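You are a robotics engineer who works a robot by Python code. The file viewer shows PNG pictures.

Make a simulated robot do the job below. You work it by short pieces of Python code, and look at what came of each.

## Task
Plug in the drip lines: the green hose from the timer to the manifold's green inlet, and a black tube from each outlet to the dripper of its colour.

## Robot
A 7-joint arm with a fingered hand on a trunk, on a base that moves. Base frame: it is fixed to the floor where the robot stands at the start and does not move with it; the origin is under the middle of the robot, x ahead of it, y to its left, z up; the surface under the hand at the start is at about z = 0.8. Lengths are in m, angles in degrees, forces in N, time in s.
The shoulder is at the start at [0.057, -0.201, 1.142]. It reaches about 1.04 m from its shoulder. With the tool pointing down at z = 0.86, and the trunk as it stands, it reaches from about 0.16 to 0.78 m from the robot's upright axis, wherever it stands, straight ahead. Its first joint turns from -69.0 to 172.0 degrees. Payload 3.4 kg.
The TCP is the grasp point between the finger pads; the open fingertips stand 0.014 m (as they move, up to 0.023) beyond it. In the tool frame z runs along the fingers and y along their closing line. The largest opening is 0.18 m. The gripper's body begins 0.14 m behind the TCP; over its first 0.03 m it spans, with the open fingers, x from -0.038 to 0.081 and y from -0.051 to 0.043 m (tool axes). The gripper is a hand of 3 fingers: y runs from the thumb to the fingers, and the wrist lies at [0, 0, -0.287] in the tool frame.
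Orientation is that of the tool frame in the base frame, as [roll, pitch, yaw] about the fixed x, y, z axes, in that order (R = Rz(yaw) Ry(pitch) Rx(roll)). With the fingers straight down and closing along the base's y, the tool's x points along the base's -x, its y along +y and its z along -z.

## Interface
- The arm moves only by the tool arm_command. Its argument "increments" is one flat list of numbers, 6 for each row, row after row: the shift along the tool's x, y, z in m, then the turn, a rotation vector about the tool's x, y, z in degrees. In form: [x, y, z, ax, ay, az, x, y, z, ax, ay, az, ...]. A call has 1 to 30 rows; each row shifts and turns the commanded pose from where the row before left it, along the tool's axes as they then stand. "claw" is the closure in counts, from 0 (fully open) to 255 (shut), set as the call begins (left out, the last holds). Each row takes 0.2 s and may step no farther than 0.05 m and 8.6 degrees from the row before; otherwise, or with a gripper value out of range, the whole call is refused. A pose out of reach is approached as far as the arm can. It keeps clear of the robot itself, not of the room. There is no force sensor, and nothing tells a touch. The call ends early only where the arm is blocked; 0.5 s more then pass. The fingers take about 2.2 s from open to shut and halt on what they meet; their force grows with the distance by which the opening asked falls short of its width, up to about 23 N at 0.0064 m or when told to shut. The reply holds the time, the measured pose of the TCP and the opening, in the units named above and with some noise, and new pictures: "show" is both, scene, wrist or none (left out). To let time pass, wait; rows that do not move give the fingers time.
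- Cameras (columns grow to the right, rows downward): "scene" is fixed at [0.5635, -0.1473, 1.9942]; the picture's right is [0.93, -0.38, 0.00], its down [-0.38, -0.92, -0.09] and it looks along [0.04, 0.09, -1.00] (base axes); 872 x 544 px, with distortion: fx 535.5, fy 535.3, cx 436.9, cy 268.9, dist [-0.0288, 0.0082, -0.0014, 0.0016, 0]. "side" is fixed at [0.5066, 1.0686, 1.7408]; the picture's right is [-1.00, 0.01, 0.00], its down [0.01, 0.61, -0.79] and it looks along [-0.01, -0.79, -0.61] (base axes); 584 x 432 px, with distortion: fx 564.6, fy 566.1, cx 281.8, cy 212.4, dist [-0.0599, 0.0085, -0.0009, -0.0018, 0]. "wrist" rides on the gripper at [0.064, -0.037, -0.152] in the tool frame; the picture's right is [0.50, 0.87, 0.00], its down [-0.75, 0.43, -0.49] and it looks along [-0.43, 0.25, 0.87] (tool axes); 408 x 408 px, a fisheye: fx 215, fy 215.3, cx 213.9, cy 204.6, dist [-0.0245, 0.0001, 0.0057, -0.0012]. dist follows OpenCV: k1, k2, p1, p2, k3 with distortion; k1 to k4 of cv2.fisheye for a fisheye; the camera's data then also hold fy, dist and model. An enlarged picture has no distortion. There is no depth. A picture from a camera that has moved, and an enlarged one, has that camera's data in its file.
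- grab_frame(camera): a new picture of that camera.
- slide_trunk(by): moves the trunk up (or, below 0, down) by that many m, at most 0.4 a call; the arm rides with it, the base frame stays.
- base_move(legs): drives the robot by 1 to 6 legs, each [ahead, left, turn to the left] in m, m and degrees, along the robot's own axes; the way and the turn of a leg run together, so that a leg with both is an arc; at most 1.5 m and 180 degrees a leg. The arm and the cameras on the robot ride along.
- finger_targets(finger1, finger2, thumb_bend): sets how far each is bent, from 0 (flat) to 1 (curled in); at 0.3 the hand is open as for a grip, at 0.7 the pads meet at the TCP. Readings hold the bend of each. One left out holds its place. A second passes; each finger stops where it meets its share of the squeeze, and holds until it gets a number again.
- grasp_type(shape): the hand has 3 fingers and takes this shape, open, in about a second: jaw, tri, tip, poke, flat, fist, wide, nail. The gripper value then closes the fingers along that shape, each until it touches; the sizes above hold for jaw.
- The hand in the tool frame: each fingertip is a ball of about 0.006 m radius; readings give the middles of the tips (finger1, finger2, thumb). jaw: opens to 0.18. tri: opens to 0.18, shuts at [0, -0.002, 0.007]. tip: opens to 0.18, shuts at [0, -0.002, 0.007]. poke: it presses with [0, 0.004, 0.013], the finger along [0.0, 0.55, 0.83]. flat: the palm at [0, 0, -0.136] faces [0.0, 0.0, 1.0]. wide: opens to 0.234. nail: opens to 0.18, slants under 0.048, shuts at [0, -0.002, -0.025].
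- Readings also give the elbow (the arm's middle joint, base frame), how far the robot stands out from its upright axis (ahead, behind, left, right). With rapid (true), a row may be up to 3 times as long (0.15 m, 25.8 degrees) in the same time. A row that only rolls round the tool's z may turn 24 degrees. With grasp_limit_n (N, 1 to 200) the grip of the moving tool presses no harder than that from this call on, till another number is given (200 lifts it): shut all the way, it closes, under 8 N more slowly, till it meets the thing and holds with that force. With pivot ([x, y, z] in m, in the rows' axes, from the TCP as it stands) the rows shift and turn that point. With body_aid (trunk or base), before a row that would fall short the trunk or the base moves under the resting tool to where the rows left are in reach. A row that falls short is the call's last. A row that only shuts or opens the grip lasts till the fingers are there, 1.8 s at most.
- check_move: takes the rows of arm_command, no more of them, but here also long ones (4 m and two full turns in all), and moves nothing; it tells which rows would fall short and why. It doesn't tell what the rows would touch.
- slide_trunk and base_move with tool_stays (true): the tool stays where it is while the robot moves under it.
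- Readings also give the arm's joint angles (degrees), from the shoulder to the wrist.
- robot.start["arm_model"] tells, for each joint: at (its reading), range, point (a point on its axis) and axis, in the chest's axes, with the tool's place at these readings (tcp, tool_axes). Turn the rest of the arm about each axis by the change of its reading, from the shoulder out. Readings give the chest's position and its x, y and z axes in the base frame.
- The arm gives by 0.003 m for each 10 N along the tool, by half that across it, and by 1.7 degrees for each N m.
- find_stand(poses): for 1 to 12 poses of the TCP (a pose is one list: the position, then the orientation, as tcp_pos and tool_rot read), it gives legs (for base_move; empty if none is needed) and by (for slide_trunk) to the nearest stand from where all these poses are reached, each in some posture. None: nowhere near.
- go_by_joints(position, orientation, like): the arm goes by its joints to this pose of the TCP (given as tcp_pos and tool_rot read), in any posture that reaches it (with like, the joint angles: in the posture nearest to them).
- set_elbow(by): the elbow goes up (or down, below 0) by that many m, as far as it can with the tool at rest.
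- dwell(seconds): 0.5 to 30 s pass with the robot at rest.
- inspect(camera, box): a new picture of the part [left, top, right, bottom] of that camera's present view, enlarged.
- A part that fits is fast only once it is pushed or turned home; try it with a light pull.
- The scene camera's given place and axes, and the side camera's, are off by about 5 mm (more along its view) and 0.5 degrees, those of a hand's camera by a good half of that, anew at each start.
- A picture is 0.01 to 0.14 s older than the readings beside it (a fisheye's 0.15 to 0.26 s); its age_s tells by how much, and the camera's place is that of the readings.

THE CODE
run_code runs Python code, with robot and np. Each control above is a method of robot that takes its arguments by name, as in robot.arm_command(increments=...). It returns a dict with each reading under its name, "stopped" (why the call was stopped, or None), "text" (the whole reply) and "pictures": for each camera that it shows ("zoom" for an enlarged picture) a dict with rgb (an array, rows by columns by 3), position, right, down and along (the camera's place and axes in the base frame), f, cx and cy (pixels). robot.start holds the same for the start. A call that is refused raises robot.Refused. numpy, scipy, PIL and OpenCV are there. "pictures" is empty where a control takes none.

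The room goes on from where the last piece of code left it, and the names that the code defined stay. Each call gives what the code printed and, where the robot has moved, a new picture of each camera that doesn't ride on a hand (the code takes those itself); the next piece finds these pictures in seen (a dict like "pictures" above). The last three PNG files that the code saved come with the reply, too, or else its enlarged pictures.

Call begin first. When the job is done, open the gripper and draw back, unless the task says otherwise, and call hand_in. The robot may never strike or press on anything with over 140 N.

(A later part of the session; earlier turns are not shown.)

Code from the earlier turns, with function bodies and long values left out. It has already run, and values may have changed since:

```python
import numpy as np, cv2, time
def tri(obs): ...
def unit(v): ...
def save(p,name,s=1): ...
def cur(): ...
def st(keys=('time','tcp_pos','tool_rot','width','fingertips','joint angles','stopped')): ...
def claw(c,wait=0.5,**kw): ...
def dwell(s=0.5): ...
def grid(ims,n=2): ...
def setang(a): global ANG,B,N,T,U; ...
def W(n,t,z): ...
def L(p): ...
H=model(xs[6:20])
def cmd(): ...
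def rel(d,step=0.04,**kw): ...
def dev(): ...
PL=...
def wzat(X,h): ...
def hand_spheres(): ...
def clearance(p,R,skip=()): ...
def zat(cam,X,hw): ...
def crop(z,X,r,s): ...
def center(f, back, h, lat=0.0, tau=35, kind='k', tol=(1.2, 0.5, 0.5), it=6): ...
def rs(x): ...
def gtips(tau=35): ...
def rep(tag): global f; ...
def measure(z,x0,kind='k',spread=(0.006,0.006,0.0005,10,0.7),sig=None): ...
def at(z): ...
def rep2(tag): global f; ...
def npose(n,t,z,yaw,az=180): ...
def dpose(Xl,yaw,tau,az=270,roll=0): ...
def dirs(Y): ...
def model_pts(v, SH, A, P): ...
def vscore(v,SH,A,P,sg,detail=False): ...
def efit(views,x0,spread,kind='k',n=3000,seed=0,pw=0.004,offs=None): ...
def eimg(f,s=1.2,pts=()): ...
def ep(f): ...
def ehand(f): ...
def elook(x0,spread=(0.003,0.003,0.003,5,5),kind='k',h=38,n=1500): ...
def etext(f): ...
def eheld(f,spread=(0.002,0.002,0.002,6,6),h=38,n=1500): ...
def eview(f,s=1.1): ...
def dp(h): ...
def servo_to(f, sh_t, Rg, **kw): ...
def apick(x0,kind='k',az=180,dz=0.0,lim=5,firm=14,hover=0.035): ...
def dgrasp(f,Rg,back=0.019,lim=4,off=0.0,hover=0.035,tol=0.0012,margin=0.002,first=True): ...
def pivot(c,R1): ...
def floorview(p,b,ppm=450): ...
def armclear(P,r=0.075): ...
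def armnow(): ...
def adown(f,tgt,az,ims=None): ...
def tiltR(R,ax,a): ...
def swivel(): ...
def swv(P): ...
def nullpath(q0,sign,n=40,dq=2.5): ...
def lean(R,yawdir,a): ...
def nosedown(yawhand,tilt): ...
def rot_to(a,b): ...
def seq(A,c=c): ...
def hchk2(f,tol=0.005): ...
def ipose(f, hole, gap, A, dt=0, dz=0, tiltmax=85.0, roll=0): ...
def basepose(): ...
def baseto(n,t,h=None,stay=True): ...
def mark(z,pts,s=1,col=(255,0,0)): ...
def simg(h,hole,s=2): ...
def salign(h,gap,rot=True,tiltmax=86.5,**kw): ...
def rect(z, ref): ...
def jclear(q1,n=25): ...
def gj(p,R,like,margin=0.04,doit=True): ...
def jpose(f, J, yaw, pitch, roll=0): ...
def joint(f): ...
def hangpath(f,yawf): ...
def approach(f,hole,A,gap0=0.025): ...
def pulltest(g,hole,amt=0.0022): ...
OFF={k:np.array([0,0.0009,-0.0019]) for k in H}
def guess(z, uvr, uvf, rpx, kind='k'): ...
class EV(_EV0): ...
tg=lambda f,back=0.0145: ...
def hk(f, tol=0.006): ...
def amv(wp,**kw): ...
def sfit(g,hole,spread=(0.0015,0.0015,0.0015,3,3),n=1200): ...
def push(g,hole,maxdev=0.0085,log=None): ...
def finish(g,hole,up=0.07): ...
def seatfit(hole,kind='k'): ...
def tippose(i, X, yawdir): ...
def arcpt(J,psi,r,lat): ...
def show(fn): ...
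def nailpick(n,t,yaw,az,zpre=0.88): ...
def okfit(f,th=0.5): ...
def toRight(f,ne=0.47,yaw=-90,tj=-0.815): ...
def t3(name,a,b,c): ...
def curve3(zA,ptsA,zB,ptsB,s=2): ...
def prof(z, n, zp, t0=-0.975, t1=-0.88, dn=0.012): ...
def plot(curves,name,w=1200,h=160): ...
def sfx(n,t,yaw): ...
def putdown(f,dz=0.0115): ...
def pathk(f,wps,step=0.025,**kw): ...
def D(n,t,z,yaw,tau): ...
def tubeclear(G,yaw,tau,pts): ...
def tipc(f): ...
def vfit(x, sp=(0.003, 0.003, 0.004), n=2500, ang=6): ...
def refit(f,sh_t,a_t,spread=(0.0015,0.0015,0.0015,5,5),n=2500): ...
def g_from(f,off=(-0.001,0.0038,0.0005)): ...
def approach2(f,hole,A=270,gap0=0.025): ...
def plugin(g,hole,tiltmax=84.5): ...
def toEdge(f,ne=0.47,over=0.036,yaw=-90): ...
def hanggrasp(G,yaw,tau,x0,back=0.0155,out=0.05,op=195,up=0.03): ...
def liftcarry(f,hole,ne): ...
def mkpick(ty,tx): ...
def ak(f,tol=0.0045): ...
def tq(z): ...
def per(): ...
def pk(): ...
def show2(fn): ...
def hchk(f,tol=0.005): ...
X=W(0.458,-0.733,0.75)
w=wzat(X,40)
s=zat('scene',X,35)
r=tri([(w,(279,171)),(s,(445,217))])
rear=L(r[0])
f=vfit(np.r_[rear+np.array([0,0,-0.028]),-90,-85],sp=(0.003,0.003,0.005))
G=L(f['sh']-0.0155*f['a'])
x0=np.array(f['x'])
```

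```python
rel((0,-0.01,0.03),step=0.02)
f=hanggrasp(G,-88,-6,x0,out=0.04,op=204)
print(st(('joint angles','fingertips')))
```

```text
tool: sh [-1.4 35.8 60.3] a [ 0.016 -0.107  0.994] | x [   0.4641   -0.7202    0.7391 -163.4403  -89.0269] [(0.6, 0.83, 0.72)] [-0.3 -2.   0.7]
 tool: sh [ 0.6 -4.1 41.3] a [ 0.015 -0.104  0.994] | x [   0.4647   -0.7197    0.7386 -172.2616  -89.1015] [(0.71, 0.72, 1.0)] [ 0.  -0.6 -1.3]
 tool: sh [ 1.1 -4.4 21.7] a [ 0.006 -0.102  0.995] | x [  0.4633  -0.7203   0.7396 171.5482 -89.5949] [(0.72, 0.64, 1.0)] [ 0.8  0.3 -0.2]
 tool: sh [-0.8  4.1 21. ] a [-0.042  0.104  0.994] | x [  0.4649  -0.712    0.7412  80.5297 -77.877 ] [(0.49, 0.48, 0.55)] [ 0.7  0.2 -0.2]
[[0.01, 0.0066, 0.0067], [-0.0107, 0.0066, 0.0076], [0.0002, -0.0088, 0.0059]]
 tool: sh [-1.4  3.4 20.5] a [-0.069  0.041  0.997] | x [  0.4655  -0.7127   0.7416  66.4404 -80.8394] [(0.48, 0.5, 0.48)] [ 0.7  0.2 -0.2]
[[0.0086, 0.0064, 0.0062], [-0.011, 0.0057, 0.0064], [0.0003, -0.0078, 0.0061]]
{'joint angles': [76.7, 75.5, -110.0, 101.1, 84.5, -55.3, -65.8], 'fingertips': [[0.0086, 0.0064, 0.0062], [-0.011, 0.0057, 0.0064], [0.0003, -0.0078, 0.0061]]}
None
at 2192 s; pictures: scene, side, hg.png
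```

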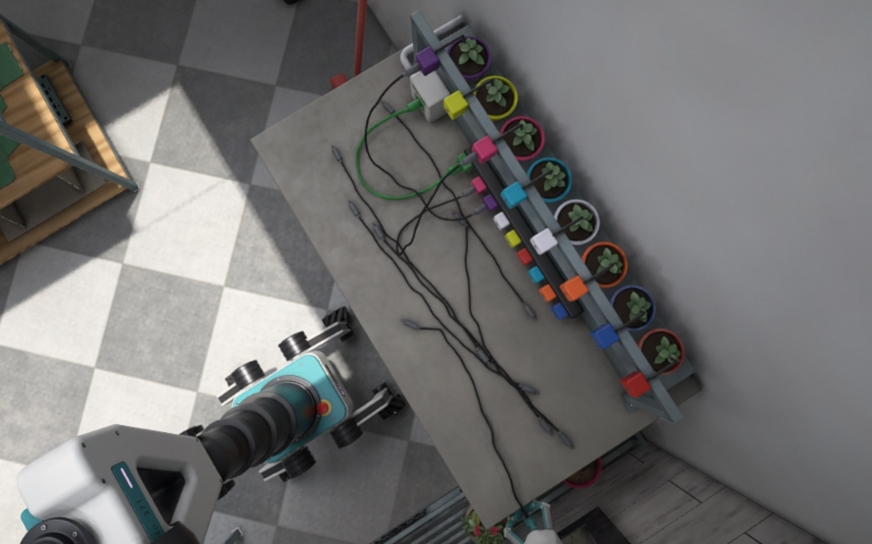

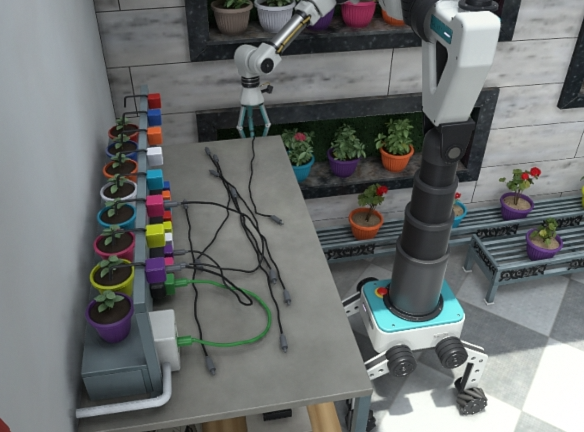

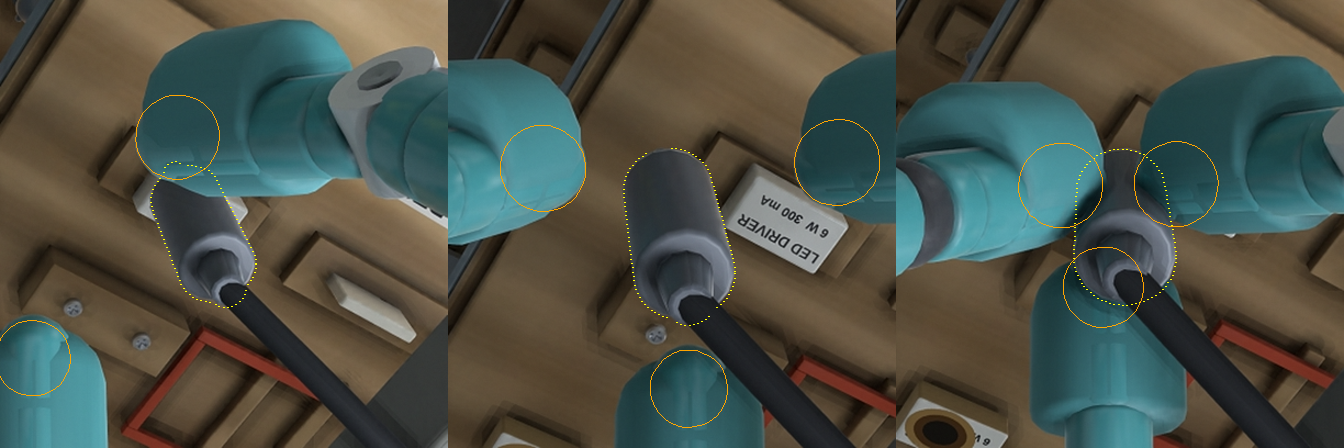

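```python
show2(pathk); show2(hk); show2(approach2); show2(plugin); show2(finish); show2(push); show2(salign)
f=pathk(f,[D(0.465,-0.722,0.80,-88,-4),D(0.467,-0.715,0.85,-88,4),D(0.475,-0.66,0.875,-85,14),D(0.51,-0.56,0.885,-72,28)])
print(st(('joint angles','fingertips')))
```

```text
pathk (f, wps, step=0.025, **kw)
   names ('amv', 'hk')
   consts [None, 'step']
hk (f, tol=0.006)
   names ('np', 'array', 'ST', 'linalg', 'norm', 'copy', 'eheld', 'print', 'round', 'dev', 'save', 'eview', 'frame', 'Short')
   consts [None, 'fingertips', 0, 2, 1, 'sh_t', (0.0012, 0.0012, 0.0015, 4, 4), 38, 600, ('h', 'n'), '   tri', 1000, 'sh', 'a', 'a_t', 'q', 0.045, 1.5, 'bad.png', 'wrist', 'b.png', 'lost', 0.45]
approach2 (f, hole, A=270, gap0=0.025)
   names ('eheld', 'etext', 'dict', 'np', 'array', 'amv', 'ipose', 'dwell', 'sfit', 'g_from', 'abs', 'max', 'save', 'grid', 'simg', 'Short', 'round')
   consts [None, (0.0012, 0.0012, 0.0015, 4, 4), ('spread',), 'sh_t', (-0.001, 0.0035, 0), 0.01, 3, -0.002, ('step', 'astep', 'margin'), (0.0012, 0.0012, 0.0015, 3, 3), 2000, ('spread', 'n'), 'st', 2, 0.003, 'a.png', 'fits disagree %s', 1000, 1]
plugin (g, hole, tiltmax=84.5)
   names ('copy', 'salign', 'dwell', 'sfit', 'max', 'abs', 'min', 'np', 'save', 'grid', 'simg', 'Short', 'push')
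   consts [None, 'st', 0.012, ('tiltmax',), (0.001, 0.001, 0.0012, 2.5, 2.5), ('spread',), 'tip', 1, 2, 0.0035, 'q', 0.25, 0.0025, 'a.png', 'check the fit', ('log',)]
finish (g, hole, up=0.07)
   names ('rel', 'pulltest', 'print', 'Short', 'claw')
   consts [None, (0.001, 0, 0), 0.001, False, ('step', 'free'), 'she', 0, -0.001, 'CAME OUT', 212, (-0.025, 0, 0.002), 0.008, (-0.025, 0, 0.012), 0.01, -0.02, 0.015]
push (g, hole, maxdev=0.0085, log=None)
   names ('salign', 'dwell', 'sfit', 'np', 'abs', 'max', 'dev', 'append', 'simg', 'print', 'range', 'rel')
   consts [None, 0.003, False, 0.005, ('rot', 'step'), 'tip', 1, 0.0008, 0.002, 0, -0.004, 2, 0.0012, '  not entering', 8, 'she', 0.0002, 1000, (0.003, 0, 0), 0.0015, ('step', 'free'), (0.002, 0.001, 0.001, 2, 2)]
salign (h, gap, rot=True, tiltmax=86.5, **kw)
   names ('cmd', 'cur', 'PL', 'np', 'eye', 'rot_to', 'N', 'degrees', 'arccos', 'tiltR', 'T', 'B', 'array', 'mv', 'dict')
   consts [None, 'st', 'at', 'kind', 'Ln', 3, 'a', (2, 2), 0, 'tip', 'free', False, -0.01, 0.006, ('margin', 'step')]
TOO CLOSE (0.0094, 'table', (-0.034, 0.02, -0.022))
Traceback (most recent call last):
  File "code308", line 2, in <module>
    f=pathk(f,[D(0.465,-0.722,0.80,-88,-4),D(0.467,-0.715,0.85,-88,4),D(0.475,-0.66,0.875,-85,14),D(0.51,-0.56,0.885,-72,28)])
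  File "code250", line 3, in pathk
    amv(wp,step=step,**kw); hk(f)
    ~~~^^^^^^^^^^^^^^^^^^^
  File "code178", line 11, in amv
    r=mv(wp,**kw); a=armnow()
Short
at 2192 s; pictures: none, as the robot has not moved
```

```python
print(L(cur()[0]))
f=pathk(f,[D(0.465,-0.722,0.80,-88,-5),D(0.467,-0.715,0.85,-88,3)],margin=0.004)
f=pathk(f,[D(0.475,-0.66,0.875,-85,14),D(0.51,-0.56,0.885,-72,28)])
print(st(('joint angles','fingertips')))
```

```text
[ 0.4656 -0.7178  0.763 ]
   tri 52.2 sh [-0.8  3.6 20.2] a [-0.06  0.04  1.  ] (0.49, 0.54, 0.45) [ 0.7 -0.3  1.3]
   tri 52.0 sh [-0.8  3.8 20.4] a [-0.05  0.05  1.  ] (0.47, 0.52, 0.49) [-0.5  0.4 -0.1]
Traceback (most recent call last):
  File "code309", line 3, in <module>
    f=pathk(f,[D(0.475,-0.66,0.875,-85,14),D(0.51,-0.56,0.885,-72,28)])
  File "code250", line 3, in pathk
    amv(wp,step=step,**kw); hk(f)
                            ~~^^^
  File "code178", line 5, in hk
    s0=f['sh_t'].copy(); h=eheld(f,(0.0012,0.0012,0.0015,4,4),h=38,n=600)
       ~^^^^^^^^
TypeError: 'NoneType' object is not subscriptable
at 2195 s; pictures: scene, side, 3911_zoom.png, 3915_zoom.png
```

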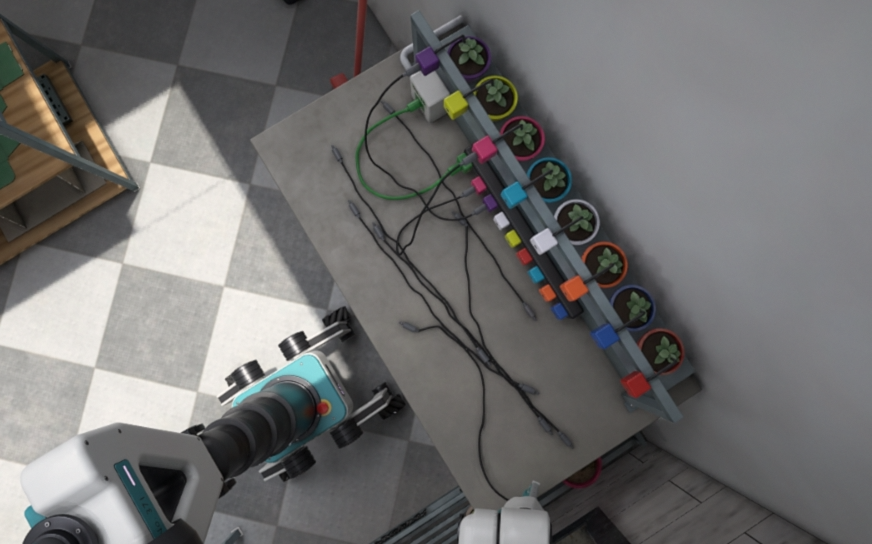

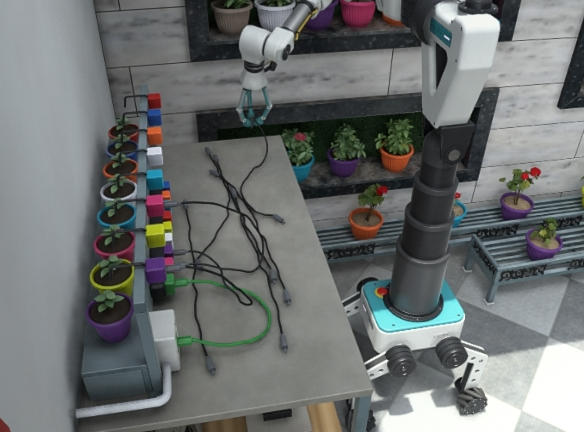

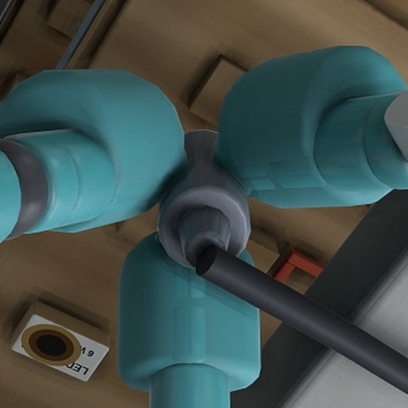

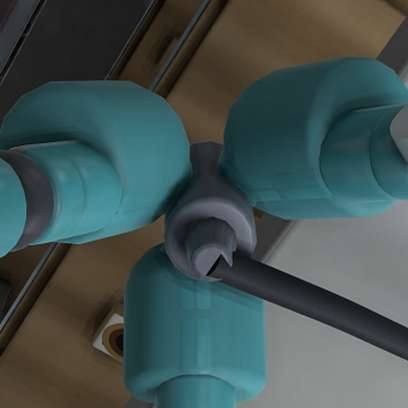

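```python
f=refit({'kind':'k'},np.array([-0.0008,0.0038,0.0204]),unit(np.array([-0.05,0.05,1]))); etext(f)
pathk(f,[D(0.52,-0.56,0.885,-72,28)])
print(st(('joint angles','fingertips')))
```

```text
tool: sh [-0.7  3.6 20.7] a [-0.048  0.038  0.998] | x [  0.4756  -0.6588   0.86   -70.2153 -78.1209] [(0.44, 0.37, 0.47)] [0.4 2.1 0.4]
   tri 51.3 sh [-0.9  3.6 21.3] a [-0.05  0.03  1.  ] (0.43, 0.53, 0.49) [-1.1 -0.1  0.8]
{'joint angles': [84.3, 53.5, -109.9, 124.7, 56.4, -95.7, -31.7], 'fingertips': [[0.0086, 0.0064, 0.0062], [-0.0105, 0.0055, 0.0073], [0.0004, -0.0069, 0.0062]]}
None
at 2198 s; pictures: scene, side, 3920_zoom.png, 3924_zoom.png
```

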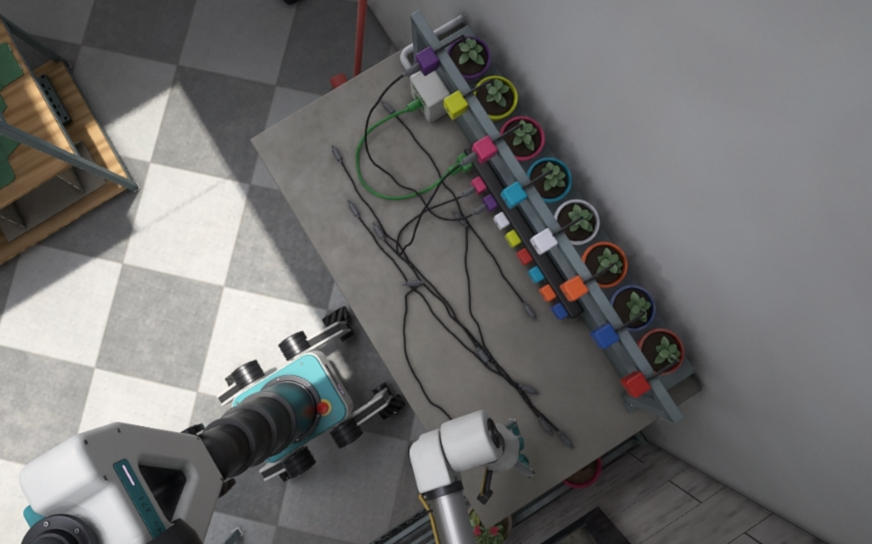

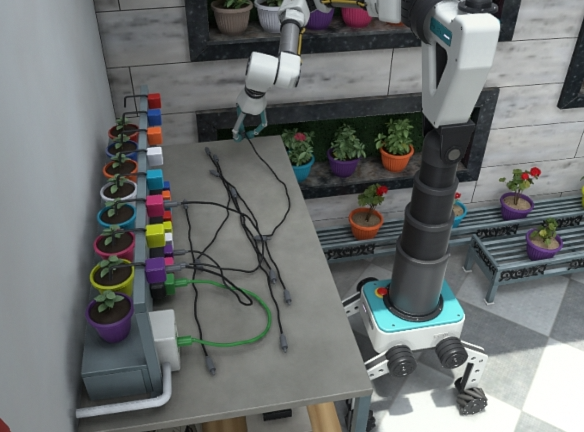

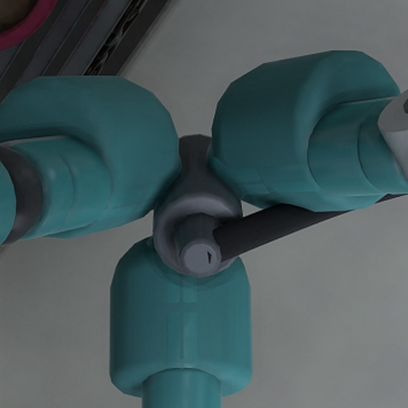

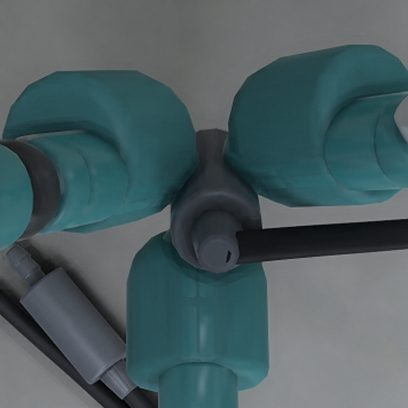

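```python
pathk(f,[D(0.60,-0.47,0.89,-58,42)])
baseto(-0.10,0.0,0,stay=True); hk(f)
print(st(('joint angles',)))
pathk(f,[D(0.64,-0.37,0.885,-38,62),D(0.665,-0.28,0.875,-18,76)])
print(st(('joint angles','fingertips')))
```

```text
tri 51.3 sh [-0.8  3.1 20.5] a [-0.04  0.01  1.  ] (0.42, 0.53, 0.46) [-1.6  0.1 -0.7]
 base [-0.107  0.     0.087] None tool moved [-0.0007  0.0017  0.0011]
   tri 51.3 sh [-1.4  2.9 21.5] a [-0.07 -0.01  1.  ] (0.38, 0.56, 0.56) [0. 0. 0.]
{'joint angles': [88.5, 48.2, -119.3, 91.4, 44.3, -74.9, -60.1]}
None
   tri 51.3 sh [-0.5  3.9 20.9] a [-0.03  0.03  1.  ] (0.44, 0.53, 0.51) [ 1.2 -0.4 -1.7]
   tri 53.4 sh [-0.1  3.6 20.9] a [-0.02  0.01  1.  ] (0.4, 0.41, 0.42) [ 1.1  0.2 -0.2]
{'joint angles': [70.5, 38.9, -122.3, 85.3, -17.2, -71.0, -46.7], 'fingertips': [[0.0099, 0.0065, 0.007], [-0.0105, 0.0055, 0.0073], [0.0004, -0.0069, 0.0062]]}
None
at 2208 s; pictures: scene, side, 3932_zoom.png, 3936_zoom.png, 3940_zoom.png
```

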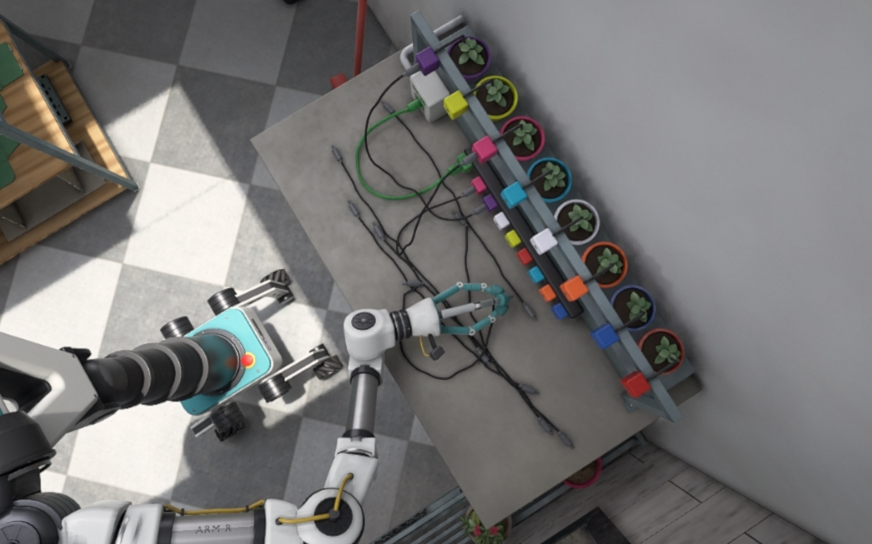

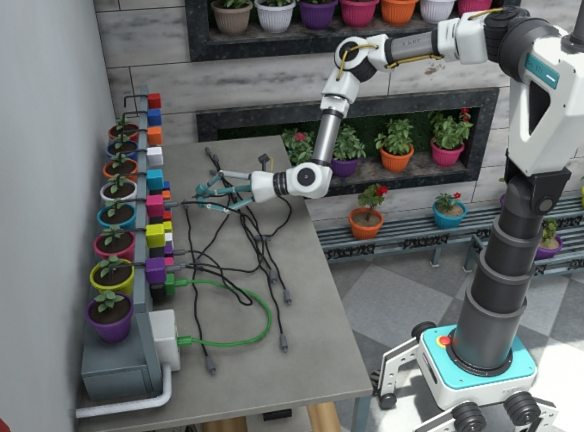

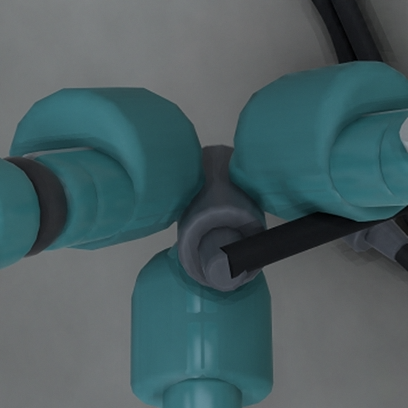

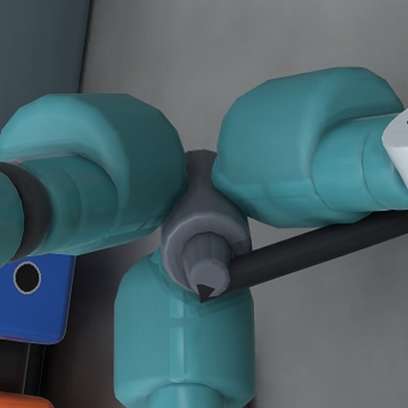

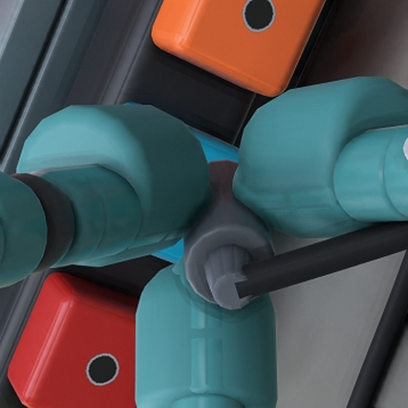

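```python
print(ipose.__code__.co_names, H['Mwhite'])
pathk(f,[D(0.68,-0.206,0.862,-4,81)])
g=approach2(f,'Mwhite')
save(grid(simg(g)),'a.png')
print(st(('joint angles','fingertips')))
```

```text
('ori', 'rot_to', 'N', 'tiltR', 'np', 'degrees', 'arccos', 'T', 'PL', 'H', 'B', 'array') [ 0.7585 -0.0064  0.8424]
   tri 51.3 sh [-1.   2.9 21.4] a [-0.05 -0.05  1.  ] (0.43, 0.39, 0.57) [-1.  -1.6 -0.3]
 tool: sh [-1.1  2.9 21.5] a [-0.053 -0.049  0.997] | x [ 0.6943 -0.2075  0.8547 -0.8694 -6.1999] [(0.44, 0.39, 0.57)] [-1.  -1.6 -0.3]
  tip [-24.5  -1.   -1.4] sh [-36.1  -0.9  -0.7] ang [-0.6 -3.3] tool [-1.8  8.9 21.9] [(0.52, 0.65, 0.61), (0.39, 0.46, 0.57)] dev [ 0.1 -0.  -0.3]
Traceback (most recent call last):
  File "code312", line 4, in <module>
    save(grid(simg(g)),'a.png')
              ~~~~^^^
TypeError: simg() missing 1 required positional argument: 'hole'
at 2214 s; pictures: scene, side, 3947_zoom.png, 3951_zoom.png, 3952_zoom.png
```

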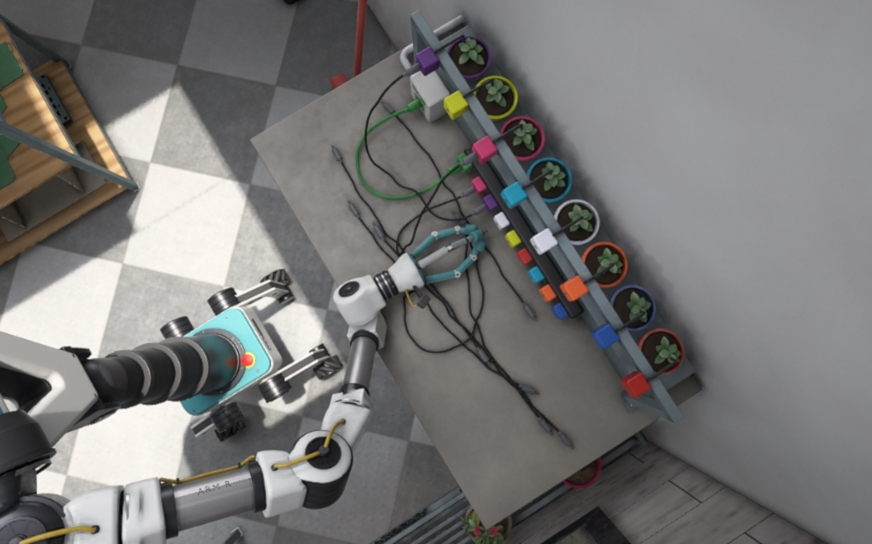

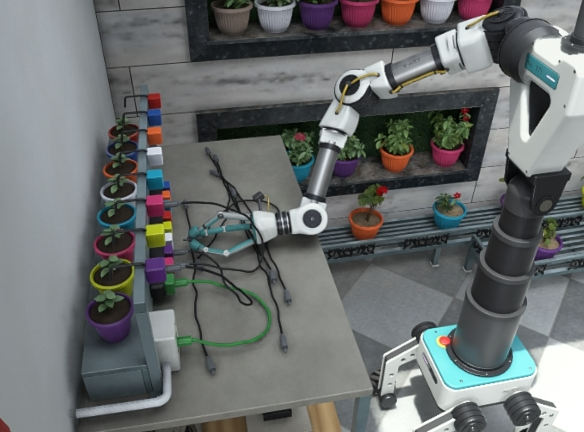

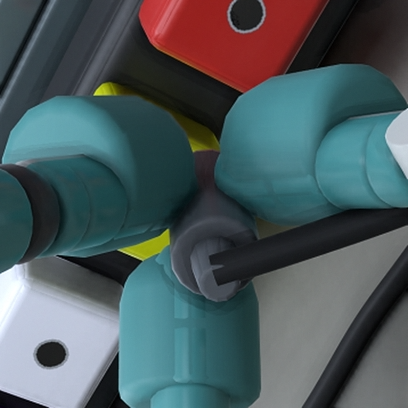

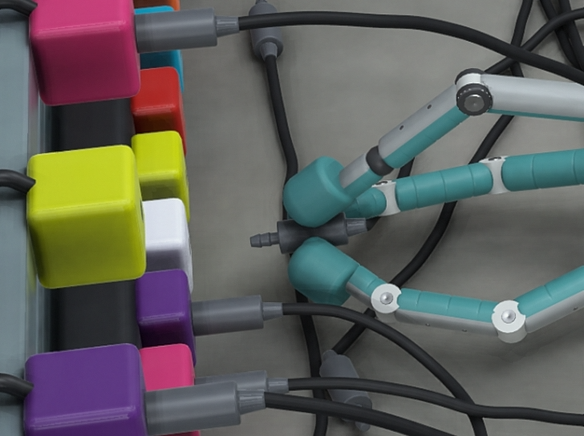

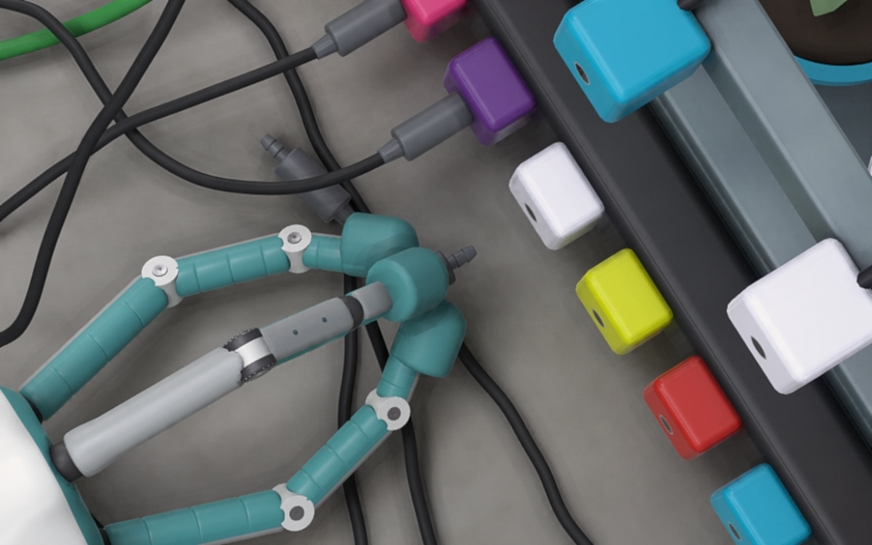

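```python
g=plugin(g,'Mwhite')
print(g['she'])
save(grid(simg(g,'Mwhite')),'a.png')
```

```text
tip [-12.5  -1.4   0.2] sh [-24.1  -1.1   1.1] ang [-1.5 -4.6] tool [-1.6  8.1 21.8] [(0.53, 0.65, 0.62), (0.39, 0.46, 0.6)] dev [-0.3 -0.8 -0.8]
  tip [-3.7  0.1  0. ] sh [-15.3   0.3   0.9] ang [-0.8 -4. ] tool [-2.1  7.4 21.2] [(0.52, 0.63, 0.62), (0.36, 0.49, 0.58)] dev [-0.6 -1.4 -1.7]
  tip [ 2.6 -0.4  0.3] sh [-8.9  0.2  1. ] ang [-2.7 -3.6] tool [-1.8  7.9 20.9] [(0.48, 0.59, 0.62), (0.35, 0.49, 0.57)] dev [-1.6 -1.1 -1.1]
  tip [ 4.2 -0.2  0.3] sh [-7.4  0.3  0.9] ang [-2.5 -3.3] tool [-2.5  7.9 20.7] [(0.46, 0.56, 0.61), (0.3, 0.48, 0.5)] dev [-2.9 -1.6 -1.2]
  tip [ 5.7 -0.1  0.5] sh [-5.9  0.5  0.9] ang [-2.7 -2. ] tool [-1.7  7.7 20.9] [(0.46, 0.6, 0.62), (0.29, 0.49, 0.53)] dev [-4.5 -0.7 -1.3]
  tip [14.2  0.3  4.2] sh [2.6 0.9 4.2] ang [-3.   0.1] tool [-2.2  7.2 22.9] [(0.31, 0.5, 0.54), (0.3, 0.55, 0.61)] dev [-1.2 -0.6  1.6]
[0.0026 0.0009 0.0042]
at 2221 s; pictures: scene, side, a.png
```

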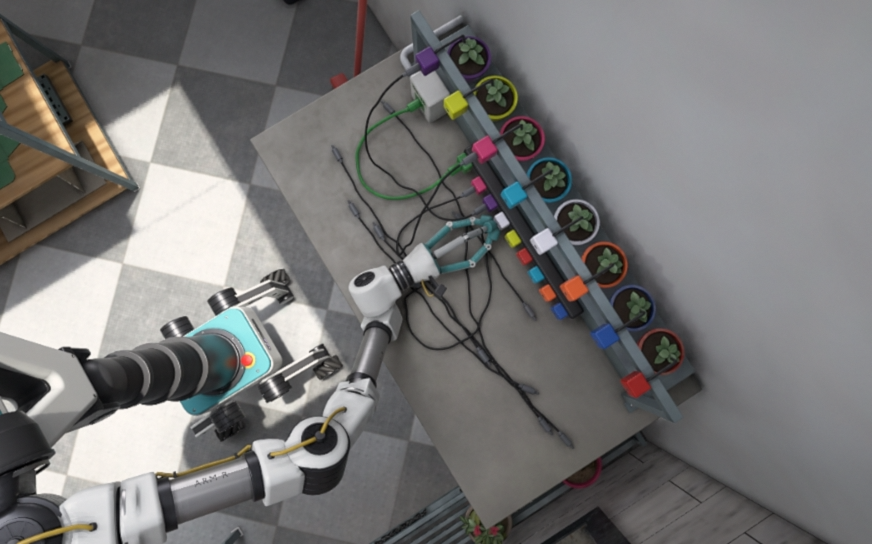

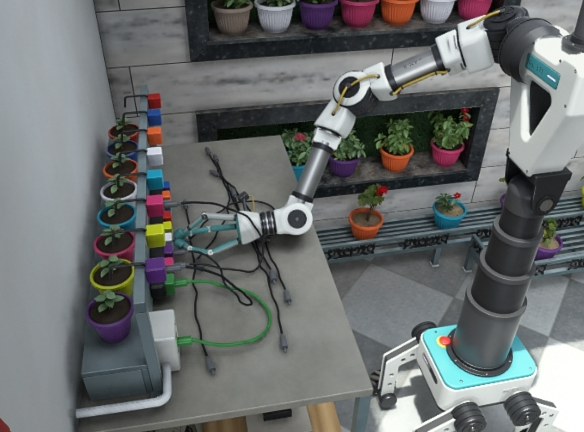

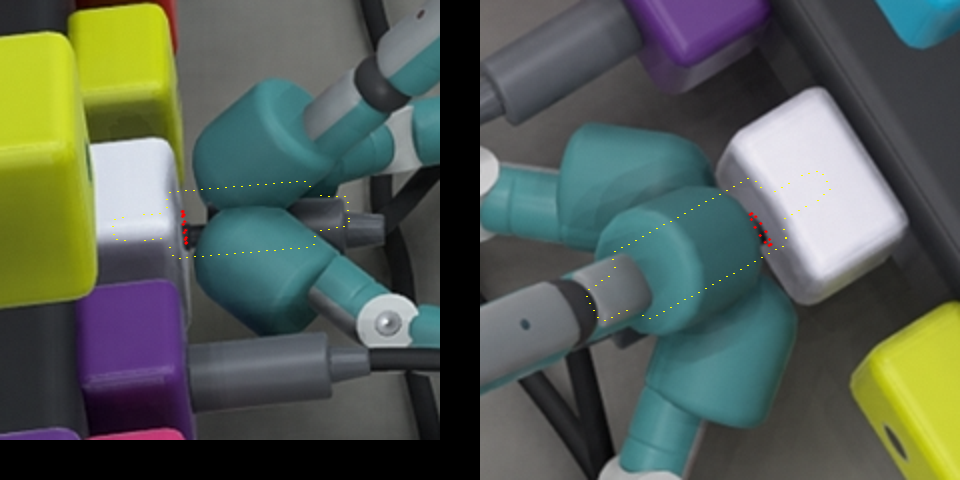

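```python
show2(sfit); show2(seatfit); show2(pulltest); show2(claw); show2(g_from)
print({k:(np.round(v,4) if isinstance(v,np.ndarray) else v) for k,v in g.items() if k not in ('views',)})
print(dev(), st(('fingertips',)))
f=refit(f,np.array([-0.001,0.003,0.014]),np.array([0,0,1.0]),spread=(0.0015,0.0015,0.003,4,4)); etext(f)
save(eview(f,1.2),'a.png')
```

```text
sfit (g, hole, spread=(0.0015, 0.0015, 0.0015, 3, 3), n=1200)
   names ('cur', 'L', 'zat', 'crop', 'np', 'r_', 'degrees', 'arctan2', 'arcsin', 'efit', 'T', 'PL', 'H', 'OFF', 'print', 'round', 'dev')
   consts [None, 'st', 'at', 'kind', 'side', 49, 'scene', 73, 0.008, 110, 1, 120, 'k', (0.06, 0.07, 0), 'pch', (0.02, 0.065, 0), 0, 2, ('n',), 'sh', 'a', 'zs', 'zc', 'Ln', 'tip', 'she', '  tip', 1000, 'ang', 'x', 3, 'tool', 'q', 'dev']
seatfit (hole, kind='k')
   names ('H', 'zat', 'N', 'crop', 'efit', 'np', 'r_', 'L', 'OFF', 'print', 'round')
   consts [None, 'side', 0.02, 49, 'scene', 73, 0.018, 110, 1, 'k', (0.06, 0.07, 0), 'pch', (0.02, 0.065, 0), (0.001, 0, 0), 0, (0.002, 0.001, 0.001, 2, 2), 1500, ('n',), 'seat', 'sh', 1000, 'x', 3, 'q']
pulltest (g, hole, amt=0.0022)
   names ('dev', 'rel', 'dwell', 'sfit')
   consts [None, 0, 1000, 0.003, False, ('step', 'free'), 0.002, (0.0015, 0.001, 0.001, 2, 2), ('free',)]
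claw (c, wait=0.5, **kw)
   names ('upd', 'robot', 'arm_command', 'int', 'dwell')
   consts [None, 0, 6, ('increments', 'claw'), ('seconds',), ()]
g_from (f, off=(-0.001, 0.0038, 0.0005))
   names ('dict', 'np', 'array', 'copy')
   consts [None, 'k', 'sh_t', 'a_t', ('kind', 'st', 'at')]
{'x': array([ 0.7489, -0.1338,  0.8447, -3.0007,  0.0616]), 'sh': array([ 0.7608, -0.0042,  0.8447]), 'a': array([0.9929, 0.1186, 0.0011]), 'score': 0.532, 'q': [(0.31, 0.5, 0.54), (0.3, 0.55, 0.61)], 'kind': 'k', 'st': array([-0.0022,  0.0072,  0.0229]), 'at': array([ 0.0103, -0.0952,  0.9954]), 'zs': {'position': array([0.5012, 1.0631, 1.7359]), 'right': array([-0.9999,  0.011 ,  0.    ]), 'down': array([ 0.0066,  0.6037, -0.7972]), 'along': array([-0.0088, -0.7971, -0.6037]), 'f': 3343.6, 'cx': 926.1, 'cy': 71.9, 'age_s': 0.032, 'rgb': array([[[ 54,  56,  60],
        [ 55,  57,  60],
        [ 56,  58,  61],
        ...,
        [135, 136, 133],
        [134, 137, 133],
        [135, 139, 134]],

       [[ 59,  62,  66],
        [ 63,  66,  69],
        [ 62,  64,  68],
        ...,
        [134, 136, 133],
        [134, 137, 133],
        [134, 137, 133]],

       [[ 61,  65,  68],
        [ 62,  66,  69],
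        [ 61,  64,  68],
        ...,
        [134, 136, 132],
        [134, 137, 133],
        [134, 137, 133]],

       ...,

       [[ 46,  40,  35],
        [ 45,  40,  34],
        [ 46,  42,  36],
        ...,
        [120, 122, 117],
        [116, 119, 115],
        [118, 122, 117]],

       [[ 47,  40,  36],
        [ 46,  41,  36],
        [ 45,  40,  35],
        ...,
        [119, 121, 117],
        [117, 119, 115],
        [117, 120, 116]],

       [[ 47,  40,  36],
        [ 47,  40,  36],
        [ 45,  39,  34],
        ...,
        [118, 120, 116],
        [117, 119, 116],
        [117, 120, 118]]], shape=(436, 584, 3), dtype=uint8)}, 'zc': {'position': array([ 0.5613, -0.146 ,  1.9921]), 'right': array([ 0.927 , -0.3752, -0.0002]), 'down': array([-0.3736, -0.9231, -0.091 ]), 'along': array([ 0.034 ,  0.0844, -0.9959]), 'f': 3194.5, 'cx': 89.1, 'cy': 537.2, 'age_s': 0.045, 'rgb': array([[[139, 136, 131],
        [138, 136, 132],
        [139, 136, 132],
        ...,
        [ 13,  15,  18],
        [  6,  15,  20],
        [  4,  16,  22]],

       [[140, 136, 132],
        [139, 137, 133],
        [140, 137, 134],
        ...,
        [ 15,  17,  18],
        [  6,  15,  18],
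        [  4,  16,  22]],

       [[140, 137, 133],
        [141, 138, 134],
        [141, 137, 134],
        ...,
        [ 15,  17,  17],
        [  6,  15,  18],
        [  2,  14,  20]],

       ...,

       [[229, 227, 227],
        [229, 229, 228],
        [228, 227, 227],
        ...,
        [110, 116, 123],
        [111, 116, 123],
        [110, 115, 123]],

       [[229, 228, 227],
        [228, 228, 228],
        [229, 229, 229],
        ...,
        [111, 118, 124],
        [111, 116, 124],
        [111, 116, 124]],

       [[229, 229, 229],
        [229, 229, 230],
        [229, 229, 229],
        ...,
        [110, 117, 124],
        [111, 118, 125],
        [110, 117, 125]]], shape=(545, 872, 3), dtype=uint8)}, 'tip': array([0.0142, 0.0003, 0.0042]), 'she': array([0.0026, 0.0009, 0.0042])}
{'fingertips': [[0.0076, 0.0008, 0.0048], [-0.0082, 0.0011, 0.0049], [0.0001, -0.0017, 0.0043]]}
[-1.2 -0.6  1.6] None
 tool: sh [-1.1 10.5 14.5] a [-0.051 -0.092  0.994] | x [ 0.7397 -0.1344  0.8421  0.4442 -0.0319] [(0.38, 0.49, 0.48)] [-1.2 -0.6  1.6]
at 2221 s; pictures: a.png
```

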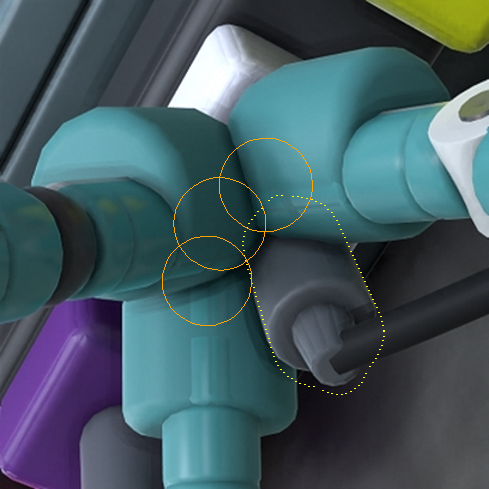

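```python
claw(218,1.0,grasp_limit_n=200)
print(st(('fingertips','tool_rot')))
f=refit(f,np.array([-0.001,0.009,0.014]),np.array([-0.03,-0.09,1.0]),spread=(0.0015,0.002,0.003,4,4)); etext(f)
a=zat('side',H['Mwhite']-0.02*N,40)
save(grid([eview(f,1.2),a]),'a.png')
print(L(H['Mwhite']), OFF)
```

```text
{'fingertips': [[0.0167, 0.0102, 0.0072], [-0.0167, 0.0102, 0.0073], [-0.0001, -0.0201, 0.0079]], 'tool_rot': [-95.6, 0.0, -82.7]}
None
 tool: sh [ 1.1  4.4 15.1] a [-0.007 -0.164  0.986] | x [ 0.7417 -0.1381  0.8451 -1.9993  3.8312] [(0.46, 0.87, 0.99)] [-0.1 -1.1 -0.6]
[ 0.7463 -0.1356  0.8424] {'timer': array([ 0.    ,  0.0009, -0.0019]), 'Mgreen': array([ 0.    ,  0.0009, -0.0019]), 'Mpink': array([ 0.    ,  0.0009, -0.0019]), 'Mpurple': array([ 0.    ,  0.0009, -0.0019]), 'Mwhite': array([ 0.    ,  0.0009, -0.0019]), 'Myellow': array([ 0.    ,  0.0009, -0.0019]), 'Mred': array([ 0.    ,  0.0009, -0.0019]), 'Mcyan': array([ 0.    ,  0.0009, -0.0019]), 'Morange': array([ 0.    ,  0.0009, -0.0019]), 'Mblue': array([ 0.    ,  0.0009, -0.0019]), 'Dpurple': array([ 0.    ,  0.0006, -0.002 ]), 'Dyellow': array([ 0.    ,  0.0006, -0.002 ]), 'Dpink': array([ 0.    ,  0.0006, -0.002 ]), 'Dcyan': array([ 0.    ,  0.0006, -0.002 ]), 'Dwhite': array([ 0.    ,  0.0006, -0.002 ]), 'Dorange': array([ 0.    ,  0.0006, -0.002 ]), 'Dblue': array([ 0.    ,  0.0006, -0.002 ]), 'Dred': array([ 0.    ,  0.0006, -0.002 ])}
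at 2223 s; pictures: scene, side, a.png
```

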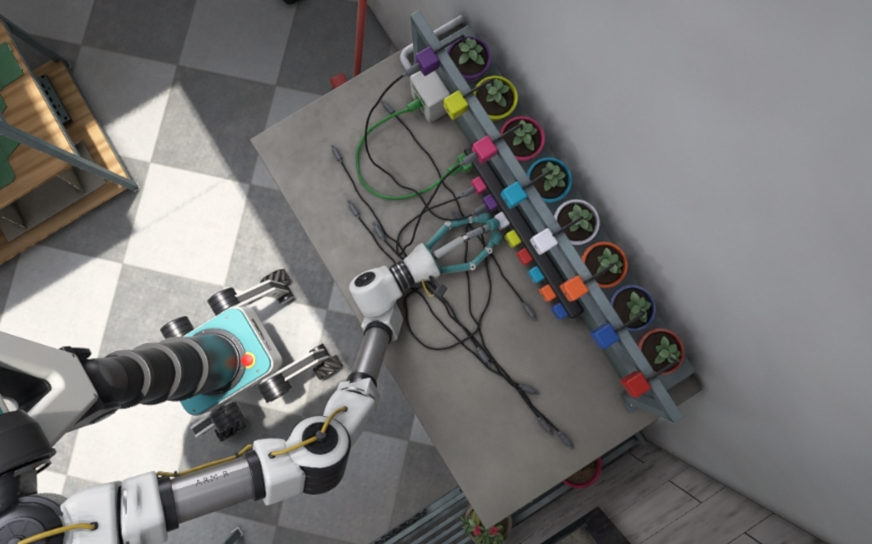

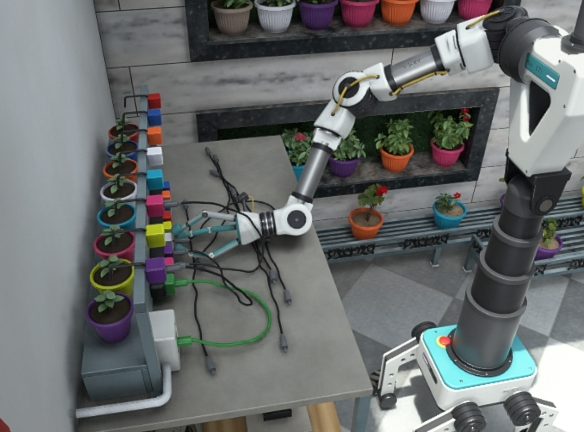

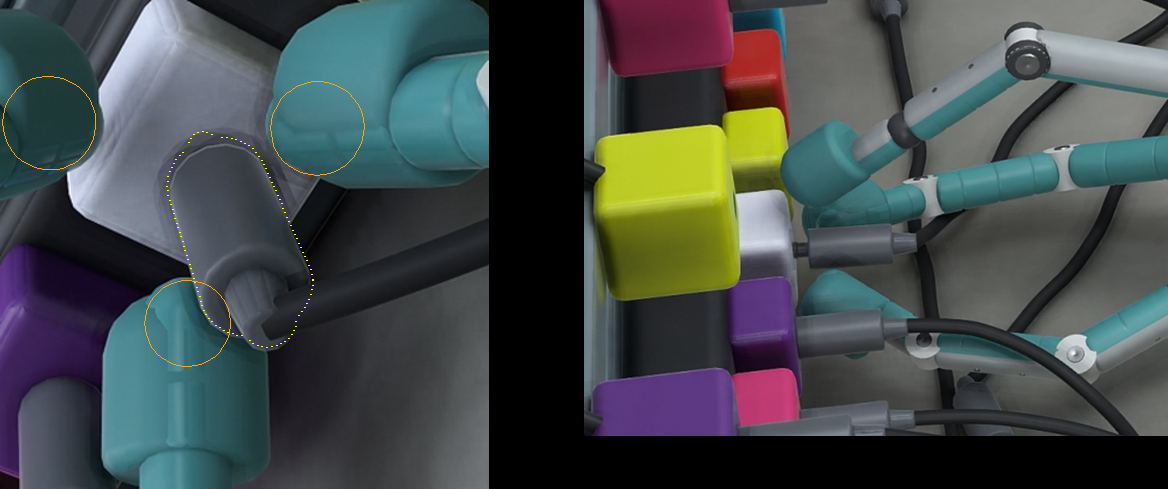

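```python
p,R=cur()
sh=H['Mwhite']+B@(OFF['Mwhite']+np.array([-0.005,0,0]))
g=dict(kind='k',st=R.T@(sh-p),at=R.T@N)
print(g['st'],g['at'])
g=sfit(g,'Mwhite',spread=(0.001,0.0007,0.0007,1.5,1.5))
save(grid(simg(g,'Mwhite')),'a.png')
```

```text
[-0.0014  0.01    0.0145] [-0.0438 -0.0975  0.9943]
  tip [7.3 0.1 0.5] sh [-4.3  0.2  0.1] ang [-0.5  2.1] tool [-1.7  9.9 15.2] [(0.43, 0.9, 0.73), (0.35, 0.54, 0.49)] dev [-0.1 -1.1 -0.6]
at 2223 s; pictures: a.png
```

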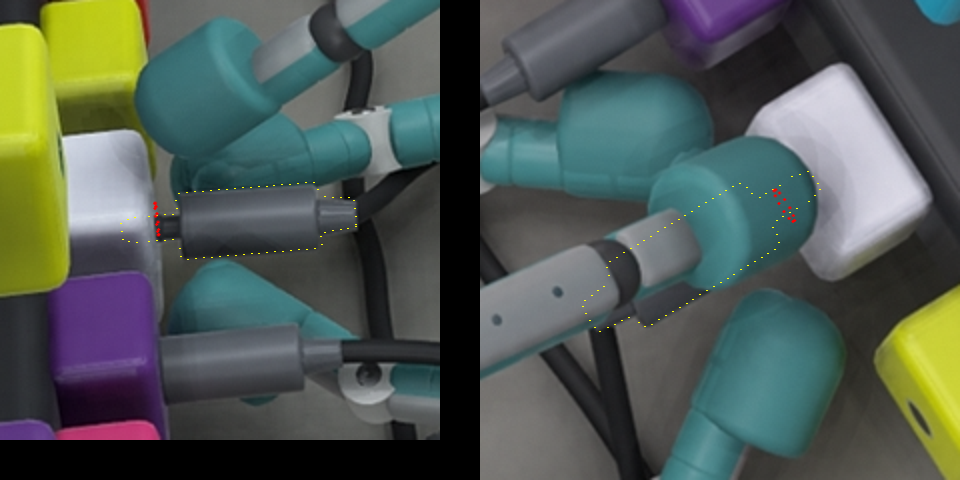

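```python
def behind(g,back=0.0345,tgt=(-0.0015,0.008,0.0065)):
    p,R=cur(); pc,Rc=cmd()
    P=p+R@(g['st']-back*(R.T@N))
    d=P-(p+R@np.array(tgt))
    return B.T@d
d=behind(g); print(d)
rel(d*np.array([0.5,1,1]),step=0.005,free=False); rel(d*np.array([0.5,0,0]),step=0.005,free=False); dwell(0.5)
p,R=cur(); g['st']=R.T@(g['sh']-p); g['at']=R.T@N
g=sfit(g,'Mwhite',spread=(0.001,0.0007,0.0007,1.5,1.5)); print(behind(g))
w=wzat(cur()[0]+cur()[1]@np.array([0,0.003,0.015]),38)
save(grid(simg(g,'Mwhite')+[w],3),'a.png')
```

```text
[-0.026  -0.0002 -0.0027]
  tip [ 7.  -0.7 -0. ] sh [-4.6 -0.3 -0.3] ang [-1.9  1.6] tool [-1.5  5.2 41.2] [(0.55, 0.92, 0.85), (0.38, 0.69, 0.58)] dev [-0.7 -0.  -0.3]
[ 0.0003 -0.0016 -0.0006]
at 2226 s; pictures: scene, side, a.png
```

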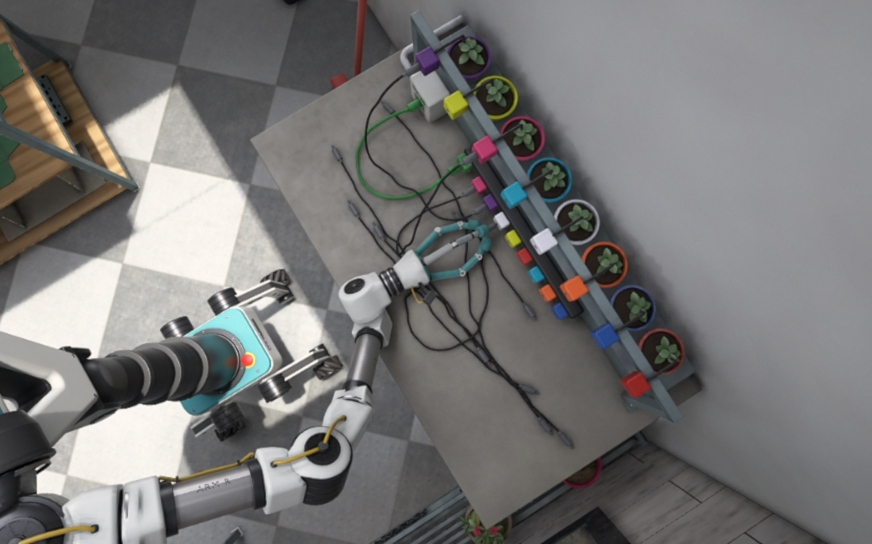

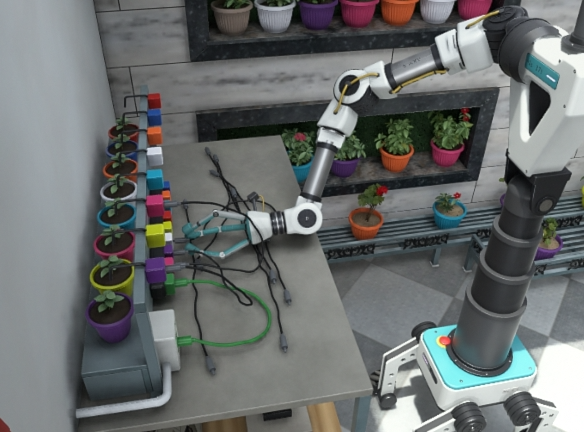

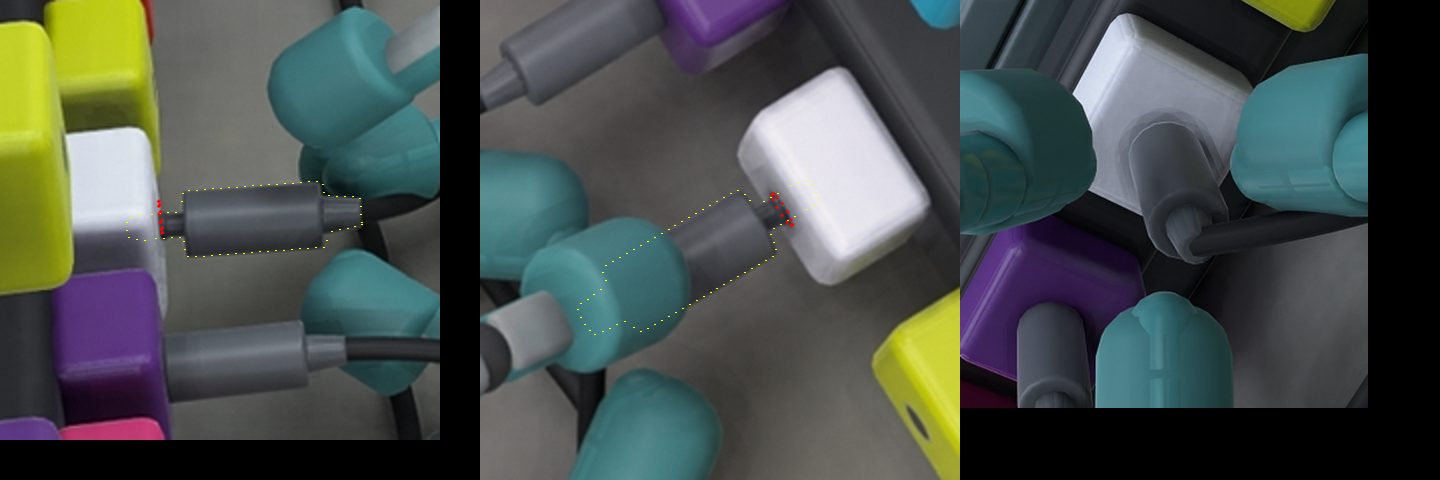

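```python
p,R=cur()
f=refit(f,np.array([-0.0005,0.001,0.041]),R.T@N,spread=(0.001,0.001,0.0015,1.5,1.5)); etext(f)
print(np.round((f['sh_t']-0.0345*f['a_t'])*1000,1))
ims=[eview(f,1.0)]
rel((0,-0.0008,-0.0004),step=0.002,free=False)
claw(255,0.8,grasp_limit_n=4)
print(st(('fingertips',)),dev())
g=sfit(g,'Mwhite',spread=(0.001,0.0007,0.0007,1.5,1.5))
w=wzat(cur()[0]+cur()[1]@np.array([0,0.003,0.015]),38)
save(grid(ims+simg(g,'Mwhite')+[w],4),'a.png')
```

```text
tool: sh [-0.7  1.3 40.4] a [-0.027 -0.128  0.991] | x [ 0.7412 -0.1366  0.8424 -0.8791  1.7824] [(0.52, 0.92, 1.0)] [-0.7 -0.  -0.3]
[0.2 5.7 6.2]
{'fingertips': [[0.0071, 0.003, 0.0069], [-0.0098, 0.0048, 0.0076], [0.0002, -0.0039, 0.0072]]}
None [ 0.1 -0.5  0.3]
  tip [ 6.9 -0.4  0.1] sh [-4.7 -0.1 -0.1] ang [-1.5  1.1] tool [-2.8  5.3 40.3] [(0.49, 0.84, 0.65), (0.36, 0.76, 0.64)] dev [ 0.1 -0.5  0.3]
at 2229 s; pictures: scene, side, a.png
```

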